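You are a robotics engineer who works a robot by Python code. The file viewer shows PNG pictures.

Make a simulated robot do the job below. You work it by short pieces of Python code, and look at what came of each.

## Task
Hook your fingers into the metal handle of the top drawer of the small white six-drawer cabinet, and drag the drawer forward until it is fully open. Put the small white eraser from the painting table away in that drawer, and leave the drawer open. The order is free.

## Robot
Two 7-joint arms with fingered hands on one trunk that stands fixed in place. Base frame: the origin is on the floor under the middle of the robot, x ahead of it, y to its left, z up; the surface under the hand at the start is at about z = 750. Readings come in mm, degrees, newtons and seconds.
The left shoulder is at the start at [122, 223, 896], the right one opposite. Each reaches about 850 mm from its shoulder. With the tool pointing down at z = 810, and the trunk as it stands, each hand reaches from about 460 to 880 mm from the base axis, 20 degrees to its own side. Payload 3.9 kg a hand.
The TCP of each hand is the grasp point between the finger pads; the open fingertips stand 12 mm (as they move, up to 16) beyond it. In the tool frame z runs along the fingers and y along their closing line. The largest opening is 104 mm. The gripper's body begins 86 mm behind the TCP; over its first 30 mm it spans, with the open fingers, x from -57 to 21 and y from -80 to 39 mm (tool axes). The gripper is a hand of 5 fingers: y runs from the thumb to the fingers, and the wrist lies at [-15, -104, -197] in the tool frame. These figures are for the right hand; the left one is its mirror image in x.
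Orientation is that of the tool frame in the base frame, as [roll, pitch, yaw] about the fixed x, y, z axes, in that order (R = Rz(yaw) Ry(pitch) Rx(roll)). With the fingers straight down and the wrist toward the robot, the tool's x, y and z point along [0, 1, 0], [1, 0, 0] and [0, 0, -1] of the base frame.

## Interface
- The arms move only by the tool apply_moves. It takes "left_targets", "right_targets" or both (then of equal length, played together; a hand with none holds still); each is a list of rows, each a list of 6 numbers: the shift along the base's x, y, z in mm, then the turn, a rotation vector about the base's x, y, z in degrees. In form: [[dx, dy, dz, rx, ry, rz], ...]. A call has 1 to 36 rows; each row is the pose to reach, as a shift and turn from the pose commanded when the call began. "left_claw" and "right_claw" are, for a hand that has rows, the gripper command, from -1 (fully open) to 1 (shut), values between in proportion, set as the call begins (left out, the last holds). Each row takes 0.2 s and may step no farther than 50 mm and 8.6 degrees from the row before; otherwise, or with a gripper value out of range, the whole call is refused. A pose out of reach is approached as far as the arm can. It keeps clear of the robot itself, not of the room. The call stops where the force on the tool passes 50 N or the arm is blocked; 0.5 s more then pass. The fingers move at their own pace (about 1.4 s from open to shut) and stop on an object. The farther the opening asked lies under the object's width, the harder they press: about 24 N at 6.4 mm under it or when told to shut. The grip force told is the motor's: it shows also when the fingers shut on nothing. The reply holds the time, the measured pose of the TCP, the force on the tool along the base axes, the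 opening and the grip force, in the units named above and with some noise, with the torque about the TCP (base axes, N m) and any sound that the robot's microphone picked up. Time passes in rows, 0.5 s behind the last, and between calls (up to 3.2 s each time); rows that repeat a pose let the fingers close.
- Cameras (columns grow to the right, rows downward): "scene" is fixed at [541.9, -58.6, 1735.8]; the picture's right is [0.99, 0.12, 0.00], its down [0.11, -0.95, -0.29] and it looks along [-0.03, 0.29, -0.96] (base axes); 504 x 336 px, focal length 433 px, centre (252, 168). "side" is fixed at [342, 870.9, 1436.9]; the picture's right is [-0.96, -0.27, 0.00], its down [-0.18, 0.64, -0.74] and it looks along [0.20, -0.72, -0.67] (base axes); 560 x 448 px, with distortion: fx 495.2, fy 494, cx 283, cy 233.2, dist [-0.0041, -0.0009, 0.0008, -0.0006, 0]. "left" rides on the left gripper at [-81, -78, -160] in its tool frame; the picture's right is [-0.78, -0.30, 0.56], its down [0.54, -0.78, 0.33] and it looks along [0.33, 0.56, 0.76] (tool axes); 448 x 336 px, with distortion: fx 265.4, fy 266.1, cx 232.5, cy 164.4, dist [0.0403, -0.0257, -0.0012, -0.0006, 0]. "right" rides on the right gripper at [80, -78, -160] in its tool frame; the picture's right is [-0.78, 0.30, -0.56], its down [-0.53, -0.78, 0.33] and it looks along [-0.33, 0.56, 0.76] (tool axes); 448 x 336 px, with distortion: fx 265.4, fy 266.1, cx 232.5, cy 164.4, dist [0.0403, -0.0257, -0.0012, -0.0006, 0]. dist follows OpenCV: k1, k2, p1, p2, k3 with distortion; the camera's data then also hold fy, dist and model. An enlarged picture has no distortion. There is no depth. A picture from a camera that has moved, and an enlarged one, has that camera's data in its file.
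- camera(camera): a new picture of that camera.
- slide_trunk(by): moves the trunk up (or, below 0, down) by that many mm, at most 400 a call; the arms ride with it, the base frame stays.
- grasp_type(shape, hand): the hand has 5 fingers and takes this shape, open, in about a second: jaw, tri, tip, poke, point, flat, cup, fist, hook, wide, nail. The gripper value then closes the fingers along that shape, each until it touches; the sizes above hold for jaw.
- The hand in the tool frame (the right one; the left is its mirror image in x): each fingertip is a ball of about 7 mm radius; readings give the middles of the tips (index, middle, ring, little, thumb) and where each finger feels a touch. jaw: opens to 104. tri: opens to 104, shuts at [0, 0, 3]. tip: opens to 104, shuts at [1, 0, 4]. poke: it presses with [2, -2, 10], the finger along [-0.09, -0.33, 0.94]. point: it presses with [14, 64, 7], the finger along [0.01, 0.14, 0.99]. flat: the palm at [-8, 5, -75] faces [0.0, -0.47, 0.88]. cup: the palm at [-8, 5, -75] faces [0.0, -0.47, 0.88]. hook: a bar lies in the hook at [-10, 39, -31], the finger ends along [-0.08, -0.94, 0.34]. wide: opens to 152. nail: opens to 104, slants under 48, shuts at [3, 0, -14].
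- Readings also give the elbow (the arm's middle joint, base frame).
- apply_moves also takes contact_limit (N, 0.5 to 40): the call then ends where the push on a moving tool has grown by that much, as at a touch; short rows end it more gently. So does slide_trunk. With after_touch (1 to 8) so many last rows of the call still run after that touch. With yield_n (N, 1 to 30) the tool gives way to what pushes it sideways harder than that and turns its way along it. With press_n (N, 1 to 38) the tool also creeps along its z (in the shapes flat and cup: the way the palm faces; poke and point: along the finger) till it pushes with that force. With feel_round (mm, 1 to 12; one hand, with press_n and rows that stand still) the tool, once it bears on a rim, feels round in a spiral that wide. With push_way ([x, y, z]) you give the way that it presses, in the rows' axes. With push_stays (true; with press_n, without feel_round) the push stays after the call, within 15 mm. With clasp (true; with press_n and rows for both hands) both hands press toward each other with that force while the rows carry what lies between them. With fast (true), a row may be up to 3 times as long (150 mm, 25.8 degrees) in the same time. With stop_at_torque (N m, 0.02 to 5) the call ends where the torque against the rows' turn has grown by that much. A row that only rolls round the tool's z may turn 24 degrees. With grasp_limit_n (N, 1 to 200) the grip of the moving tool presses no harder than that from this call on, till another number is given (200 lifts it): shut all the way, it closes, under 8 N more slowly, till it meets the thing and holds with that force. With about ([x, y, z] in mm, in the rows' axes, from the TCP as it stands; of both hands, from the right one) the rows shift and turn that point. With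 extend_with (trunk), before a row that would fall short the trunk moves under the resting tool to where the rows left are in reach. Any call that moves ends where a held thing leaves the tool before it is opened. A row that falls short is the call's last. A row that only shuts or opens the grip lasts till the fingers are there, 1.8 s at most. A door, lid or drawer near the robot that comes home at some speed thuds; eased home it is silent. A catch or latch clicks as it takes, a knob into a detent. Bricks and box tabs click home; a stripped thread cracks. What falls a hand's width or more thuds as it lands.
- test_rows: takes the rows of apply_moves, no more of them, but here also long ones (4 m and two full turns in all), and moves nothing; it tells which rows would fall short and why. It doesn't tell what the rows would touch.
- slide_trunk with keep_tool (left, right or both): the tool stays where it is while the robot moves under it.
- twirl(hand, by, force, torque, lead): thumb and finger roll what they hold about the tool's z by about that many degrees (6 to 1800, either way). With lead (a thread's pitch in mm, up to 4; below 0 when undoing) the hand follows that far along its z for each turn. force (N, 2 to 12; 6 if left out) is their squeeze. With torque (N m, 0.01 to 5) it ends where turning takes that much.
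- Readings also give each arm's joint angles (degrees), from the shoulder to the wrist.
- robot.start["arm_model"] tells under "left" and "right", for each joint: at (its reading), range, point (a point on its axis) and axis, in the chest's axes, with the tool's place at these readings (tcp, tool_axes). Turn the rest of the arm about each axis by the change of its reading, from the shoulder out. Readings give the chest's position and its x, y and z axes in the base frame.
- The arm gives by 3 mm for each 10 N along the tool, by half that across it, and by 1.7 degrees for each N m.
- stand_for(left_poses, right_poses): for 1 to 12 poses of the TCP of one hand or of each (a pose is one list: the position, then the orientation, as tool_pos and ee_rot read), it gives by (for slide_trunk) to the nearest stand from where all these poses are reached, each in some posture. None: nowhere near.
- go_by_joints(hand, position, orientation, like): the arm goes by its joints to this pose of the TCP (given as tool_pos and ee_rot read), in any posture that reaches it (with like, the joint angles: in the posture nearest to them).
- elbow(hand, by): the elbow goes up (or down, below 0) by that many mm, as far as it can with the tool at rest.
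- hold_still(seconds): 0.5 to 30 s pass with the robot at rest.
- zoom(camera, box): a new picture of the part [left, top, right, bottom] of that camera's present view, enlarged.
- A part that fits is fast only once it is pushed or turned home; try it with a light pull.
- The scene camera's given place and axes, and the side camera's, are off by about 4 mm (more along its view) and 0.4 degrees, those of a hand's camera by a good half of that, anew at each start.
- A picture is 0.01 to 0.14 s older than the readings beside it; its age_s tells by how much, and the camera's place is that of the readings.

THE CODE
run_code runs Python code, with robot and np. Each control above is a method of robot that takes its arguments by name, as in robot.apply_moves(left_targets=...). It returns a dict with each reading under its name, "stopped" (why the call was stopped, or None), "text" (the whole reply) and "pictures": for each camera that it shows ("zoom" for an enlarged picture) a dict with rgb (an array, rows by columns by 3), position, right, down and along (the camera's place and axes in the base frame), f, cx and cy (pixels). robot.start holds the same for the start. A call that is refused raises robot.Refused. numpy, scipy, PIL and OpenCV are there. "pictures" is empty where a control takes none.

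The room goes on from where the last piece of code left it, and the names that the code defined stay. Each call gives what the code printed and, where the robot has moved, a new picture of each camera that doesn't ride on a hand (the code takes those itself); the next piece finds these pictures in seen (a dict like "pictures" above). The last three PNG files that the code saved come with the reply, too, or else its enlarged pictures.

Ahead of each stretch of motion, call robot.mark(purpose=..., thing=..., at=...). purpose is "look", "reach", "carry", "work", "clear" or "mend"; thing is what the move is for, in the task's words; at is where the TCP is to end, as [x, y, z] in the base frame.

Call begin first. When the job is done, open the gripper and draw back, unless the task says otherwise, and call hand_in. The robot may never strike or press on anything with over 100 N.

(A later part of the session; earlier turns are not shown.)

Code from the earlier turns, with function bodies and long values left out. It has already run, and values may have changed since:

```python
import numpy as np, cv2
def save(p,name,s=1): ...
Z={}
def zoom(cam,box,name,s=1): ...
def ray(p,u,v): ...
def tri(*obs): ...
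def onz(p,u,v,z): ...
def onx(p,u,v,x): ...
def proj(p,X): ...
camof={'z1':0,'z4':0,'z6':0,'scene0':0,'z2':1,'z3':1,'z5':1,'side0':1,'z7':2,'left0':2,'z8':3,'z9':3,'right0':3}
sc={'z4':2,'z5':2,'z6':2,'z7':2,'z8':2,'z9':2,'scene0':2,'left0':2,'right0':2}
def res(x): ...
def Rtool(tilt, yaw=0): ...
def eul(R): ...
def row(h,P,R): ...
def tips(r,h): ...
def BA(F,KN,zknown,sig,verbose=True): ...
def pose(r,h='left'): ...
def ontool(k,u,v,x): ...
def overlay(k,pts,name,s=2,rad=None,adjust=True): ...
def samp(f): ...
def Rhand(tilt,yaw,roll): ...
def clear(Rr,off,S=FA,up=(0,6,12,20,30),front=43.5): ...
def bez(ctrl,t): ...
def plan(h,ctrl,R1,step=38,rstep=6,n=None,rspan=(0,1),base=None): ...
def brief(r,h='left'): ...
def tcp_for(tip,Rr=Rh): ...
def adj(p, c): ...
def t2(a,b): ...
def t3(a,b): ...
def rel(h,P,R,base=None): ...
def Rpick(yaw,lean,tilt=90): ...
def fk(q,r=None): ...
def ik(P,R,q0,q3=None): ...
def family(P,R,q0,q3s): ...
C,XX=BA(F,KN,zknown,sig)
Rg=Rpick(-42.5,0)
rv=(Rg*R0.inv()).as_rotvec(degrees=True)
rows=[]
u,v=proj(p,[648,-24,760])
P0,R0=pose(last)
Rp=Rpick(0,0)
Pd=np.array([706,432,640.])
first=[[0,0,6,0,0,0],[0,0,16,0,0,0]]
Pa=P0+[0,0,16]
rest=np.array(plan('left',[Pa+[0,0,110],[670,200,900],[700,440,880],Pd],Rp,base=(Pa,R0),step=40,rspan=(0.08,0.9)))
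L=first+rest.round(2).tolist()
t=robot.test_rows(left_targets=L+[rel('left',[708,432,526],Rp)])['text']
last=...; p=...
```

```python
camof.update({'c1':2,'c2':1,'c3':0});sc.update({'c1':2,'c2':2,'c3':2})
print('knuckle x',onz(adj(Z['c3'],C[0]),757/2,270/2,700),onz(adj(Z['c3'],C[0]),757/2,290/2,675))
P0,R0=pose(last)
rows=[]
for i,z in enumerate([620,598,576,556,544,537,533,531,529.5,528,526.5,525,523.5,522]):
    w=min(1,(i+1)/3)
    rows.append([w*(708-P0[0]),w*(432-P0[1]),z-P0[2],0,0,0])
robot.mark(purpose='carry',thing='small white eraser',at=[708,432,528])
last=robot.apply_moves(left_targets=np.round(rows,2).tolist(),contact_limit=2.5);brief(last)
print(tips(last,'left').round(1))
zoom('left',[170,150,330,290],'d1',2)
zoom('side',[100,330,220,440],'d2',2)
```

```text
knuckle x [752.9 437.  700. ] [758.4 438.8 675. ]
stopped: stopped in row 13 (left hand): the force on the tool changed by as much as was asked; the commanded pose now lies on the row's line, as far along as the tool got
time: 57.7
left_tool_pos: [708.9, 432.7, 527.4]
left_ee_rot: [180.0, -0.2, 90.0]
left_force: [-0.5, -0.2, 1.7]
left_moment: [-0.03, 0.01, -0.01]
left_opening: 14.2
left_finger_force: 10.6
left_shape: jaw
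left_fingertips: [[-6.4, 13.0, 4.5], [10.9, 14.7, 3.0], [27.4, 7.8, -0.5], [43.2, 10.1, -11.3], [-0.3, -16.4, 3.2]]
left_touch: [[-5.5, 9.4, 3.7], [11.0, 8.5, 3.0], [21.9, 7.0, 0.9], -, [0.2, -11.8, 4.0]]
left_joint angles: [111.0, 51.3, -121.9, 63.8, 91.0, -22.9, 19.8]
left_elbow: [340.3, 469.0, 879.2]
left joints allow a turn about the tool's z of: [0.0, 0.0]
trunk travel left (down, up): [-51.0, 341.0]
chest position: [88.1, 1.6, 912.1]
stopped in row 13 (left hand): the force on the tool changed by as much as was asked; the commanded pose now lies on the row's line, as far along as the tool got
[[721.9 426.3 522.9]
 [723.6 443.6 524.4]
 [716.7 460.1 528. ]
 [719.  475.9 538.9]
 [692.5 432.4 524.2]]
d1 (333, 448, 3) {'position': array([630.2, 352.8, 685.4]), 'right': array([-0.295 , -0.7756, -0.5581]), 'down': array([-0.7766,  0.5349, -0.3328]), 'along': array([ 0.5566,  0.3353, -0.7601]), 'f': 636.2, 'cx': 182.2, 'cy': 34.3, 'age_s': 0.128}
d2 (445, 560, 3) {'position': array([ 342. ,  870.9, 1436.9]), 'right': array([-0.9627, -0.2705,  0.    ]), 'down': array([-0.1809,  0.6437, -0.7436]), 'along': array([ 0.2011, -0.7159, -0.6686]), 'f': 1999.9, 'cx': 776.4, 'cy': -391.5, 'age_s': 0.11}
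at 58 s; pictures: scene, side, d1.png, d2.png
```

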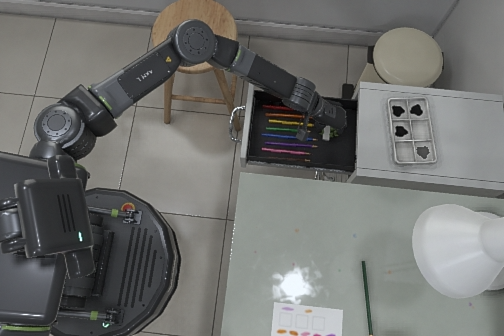

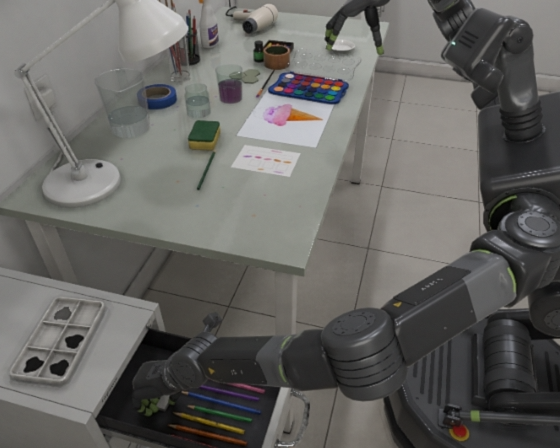

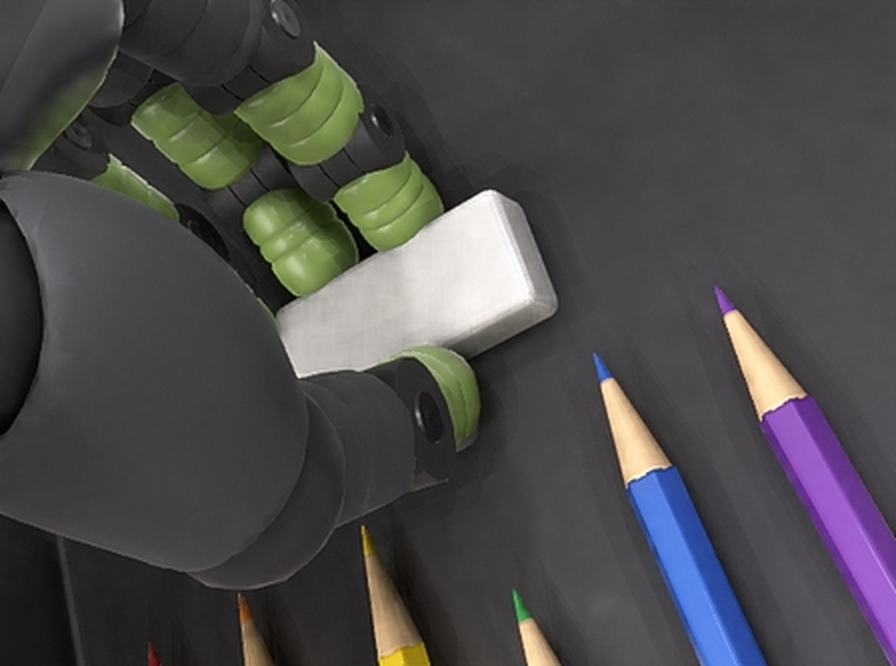

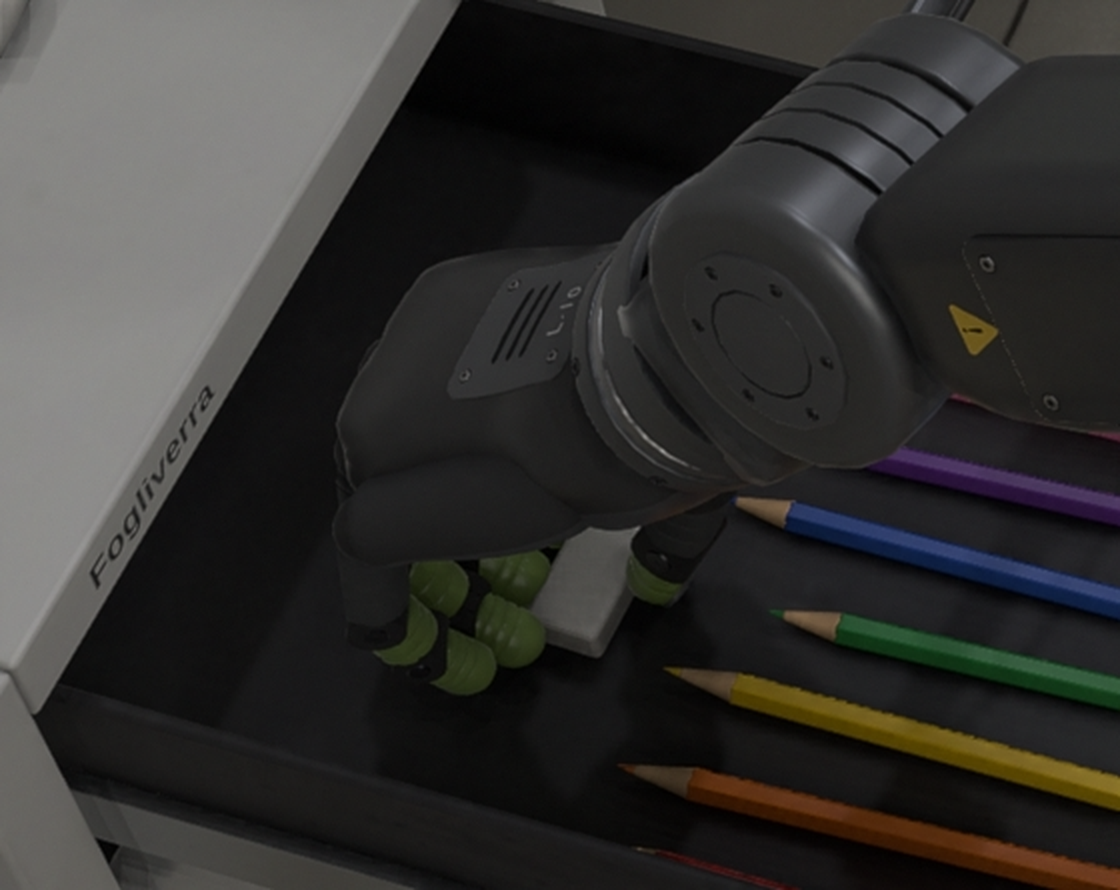

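```python
robot.mark(purpose='clear',thing='small white eraser',at=[560,430,850])
last=robot.apply_moves(left_targets=[[0,0,0.5,0,0,0]],left_claw=0.4);brief(last)
if last['left_opening']>25 and not last['stopped']:
    last=robot.apply_moves(left_targets=[[0,0,5,0,0,0],[0,0,15,0,0,0],[-1,0,33,0,0,0],[-4,0,58,0,0,0],[-10,0,88,0,0,0],[-19,0,118,0,0,0],[-29,0,142,0,0,0]]);brief(last)
    if not last['stopped']:
        L=plan('left',[[650,432,760],[570,430,830]],Rp,step=36)
        last=robot.apply_moves(left_targets=L,left_claw=-1);brief(last)
zoom('scene',[220,75,290,175],'s3',1)
p=robot.camera(camera='left')['pictures']['left'];Z['f1']=p;save(p,'f1.png',2)
zoom('side',[0,260,320,448],'f2',2)
zoom('scene',[220,50,460,210],'f3',2)
g=[cv2.cvtColor(np.asarray(Z[k]['rgb']).astype(np.uint8),cv2.COLOR_RGB2GRAY).astype(np.float32) for k in ['s1','s3']]
for y in [200,230,260,275]:
    o=[]
    for im in g:
        d=np.diff(im[y-2:y+3].mean(0))[190:300];o.append((int(d.argmax()+190),int(d.argmin()+190)))
    print(y,o)
```

```text
stopped: None
time: 59.1
left_tool_pos: [708.8, 433.2, 527.9]
left_ee_rot: [180.0, -0.2, 90.0]
left_force: [0.0, -0.4, 0.8]
left_moment: [-0.03, 0.01, 0.02]
left_opening: 28.3
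left_finger_force: 0.0
left_shape: jaw
left_fingertips: [[-6.0, 22.9, 4.3], [10.5, 21.5, 4.8], [27.9, 22.5, -0.8], [42.9, 25.4, -12.1], [1.2, -24.1, 2.9]]
left_joint angles: [111.1, 51.5, -122.0, 64.0, 90.8, -22.9, 20.0]
left_elbow: [340.1, 472.1, 877.9]
left joints allow a turn about the tool's z of: [0.0, 0.0]
trunk travel left (down, up): [-51.0, 341.0]
chest position: [88.3, 1.8, 912.1]
stopped: None
time: 61.0
left_tool_pos: [678.5, 433.4, 670.7]
left_ee_rot: [179.9, -0.3, 90.1]
left_force: [-0.4, 0.2, -0.5]
left_moment: [-0.02, 0.01, -0.01]
left_opening: 28.3
left_finger_force: 0.0
left_shape: jaw
left_fingertips: [[-6.0, 22.9, 4.3], [10.5, 21.5, 4.8], [27.9, 22.5, -0.8], [42.9, 25.4, -12.1], [1.2, -24.1, 2.9]]
left_joint angles: [130.2, 63.1, -119.7, 81.7, 85.4, -41.5, 23.3]
left_elbow: [283.3, 506.5, 936.3]
left joints allow a turn about the tool's z of: [70.0, -130.0]
trunk travel left (down, up): [-51.0, 341.0]
chest position: [87.8, 1.9, 912.3]
stopped: None
time: 62.9
left_tool_pos: [569.3, 430.9, 830.5]
left_ee_rot: [179.9, 0.3, 90.0]
left_force: [0.4, 0.3, -0.1]
left_moment: [-0.02, -0.02, 0.0]
left_opening: 103.0
left_finger_force: 0.1
left_shape: jaw
left_fingertips: [[-6.2, 54.0, 4.0], [11.5, 59.2, 4.1], [28.0, 58.6, 0.0], [42.5, 57.5, -19.3], [-0.3, -58.9, 2.5]]
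left_joint angles: [149.7, 79.2, -108.6, 102.0, 86.0, -71.3, 23.8]
left_elbow: [187.4, 539.9, 943.7]
left joints allow a turn about the tool's z of: [110.0, -150.0]
trunk travel left (down, up): [-51.0, 341.0]
chest position: [86.8, 0.6, 915.1]
s3 (336, 504, 3) {'position': array([ 541.9,  -58.6, 1735.8]), 'right': array([0.9933, 0.1153, 0.    ]), 'down': array([ 0.1103, -0.9498, -0.2929]), 'along': array([-0.0338,  0.2909, -0.9562]), 'f': 1455.3, 'cx': 241.9, 'cy': 312.5, 'age_s': 0.111}
f2 (445, 560, 3) {'position': array([ 342. ,  870.9, 1436.9]), 'right': array([-0.9627, -0.2705,  0.    ]), 'down': array([-0.1809,  0.6437, -0.7436]), 'along': array([ 0.2011, -0.7159, -0.6686]), 'f': 866.2, 'cx': 495.1, 'cy': 31.1, 'age_s': 0.129}
f3 (336, 504, 3) {'position': array([ 541.9,  -58.6, 1735.8]), 'right': array([0.9933, 0.1153, 0.    ]), 'down': array([ 0.1103, -0.9498, -0.2929]), 'along': array([-0.0338,  0.2909, -0.9562]), 'f': 909.6, 'cx': 67.2, 'cy': 247.8, 'age_s': 0.111}
200 [(210, 230), (210, 230)]
230 [(206, 227), (206, 227)]
260 [(203, 223), (203, 223)]
275 [(202, 222), (202, 222)]
at 63 s; pictures: scene, side, f1.png, f2.png, f3.png
```

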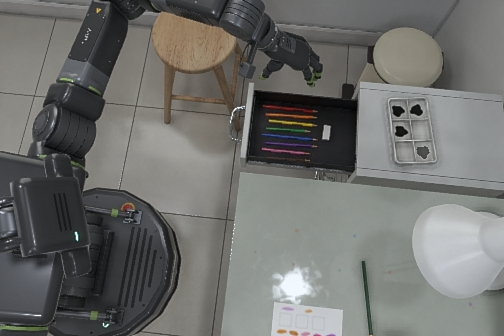

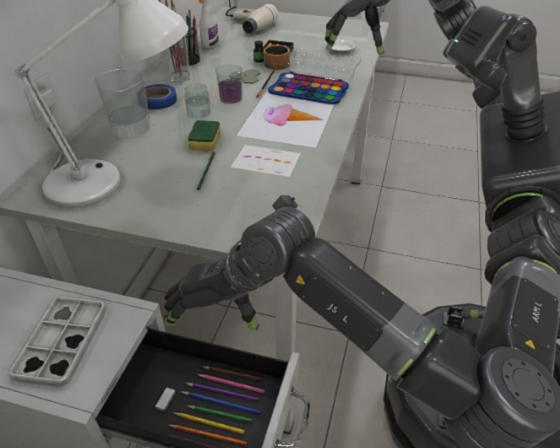

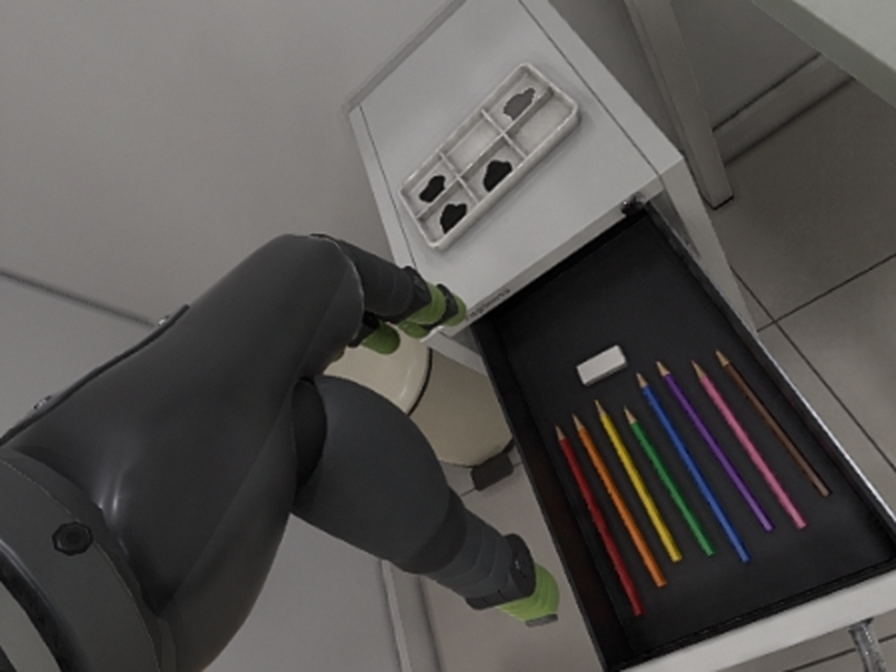

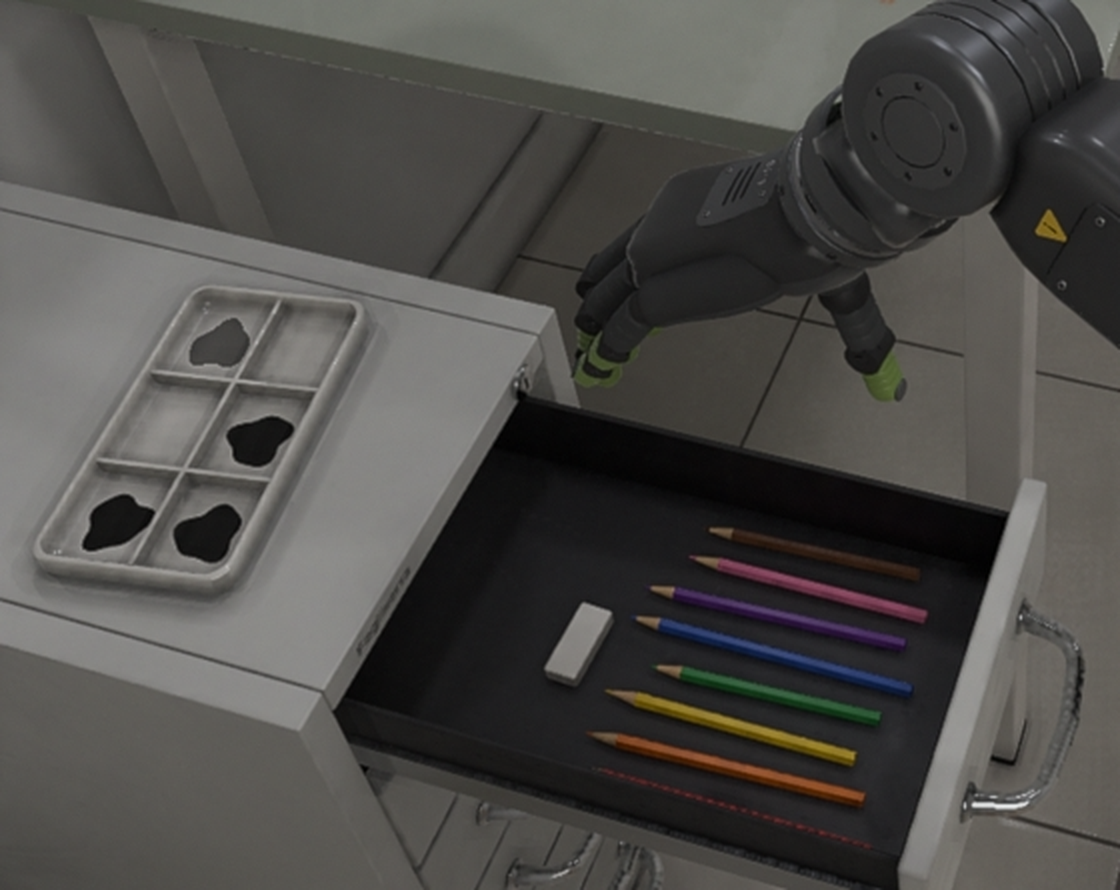

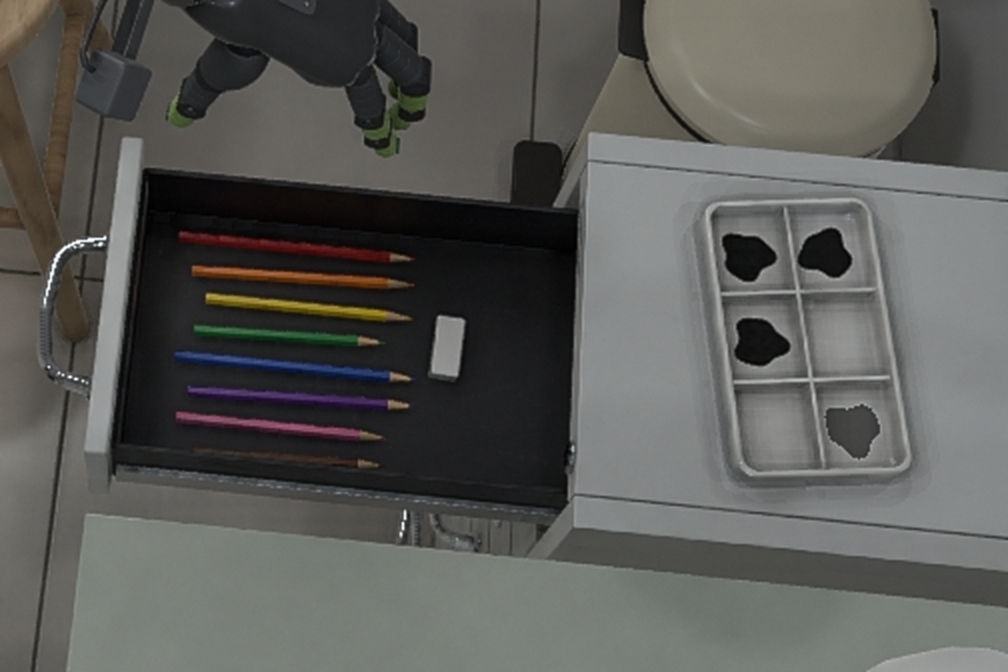

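Request:
hand_in()

```text
Handed in.
```

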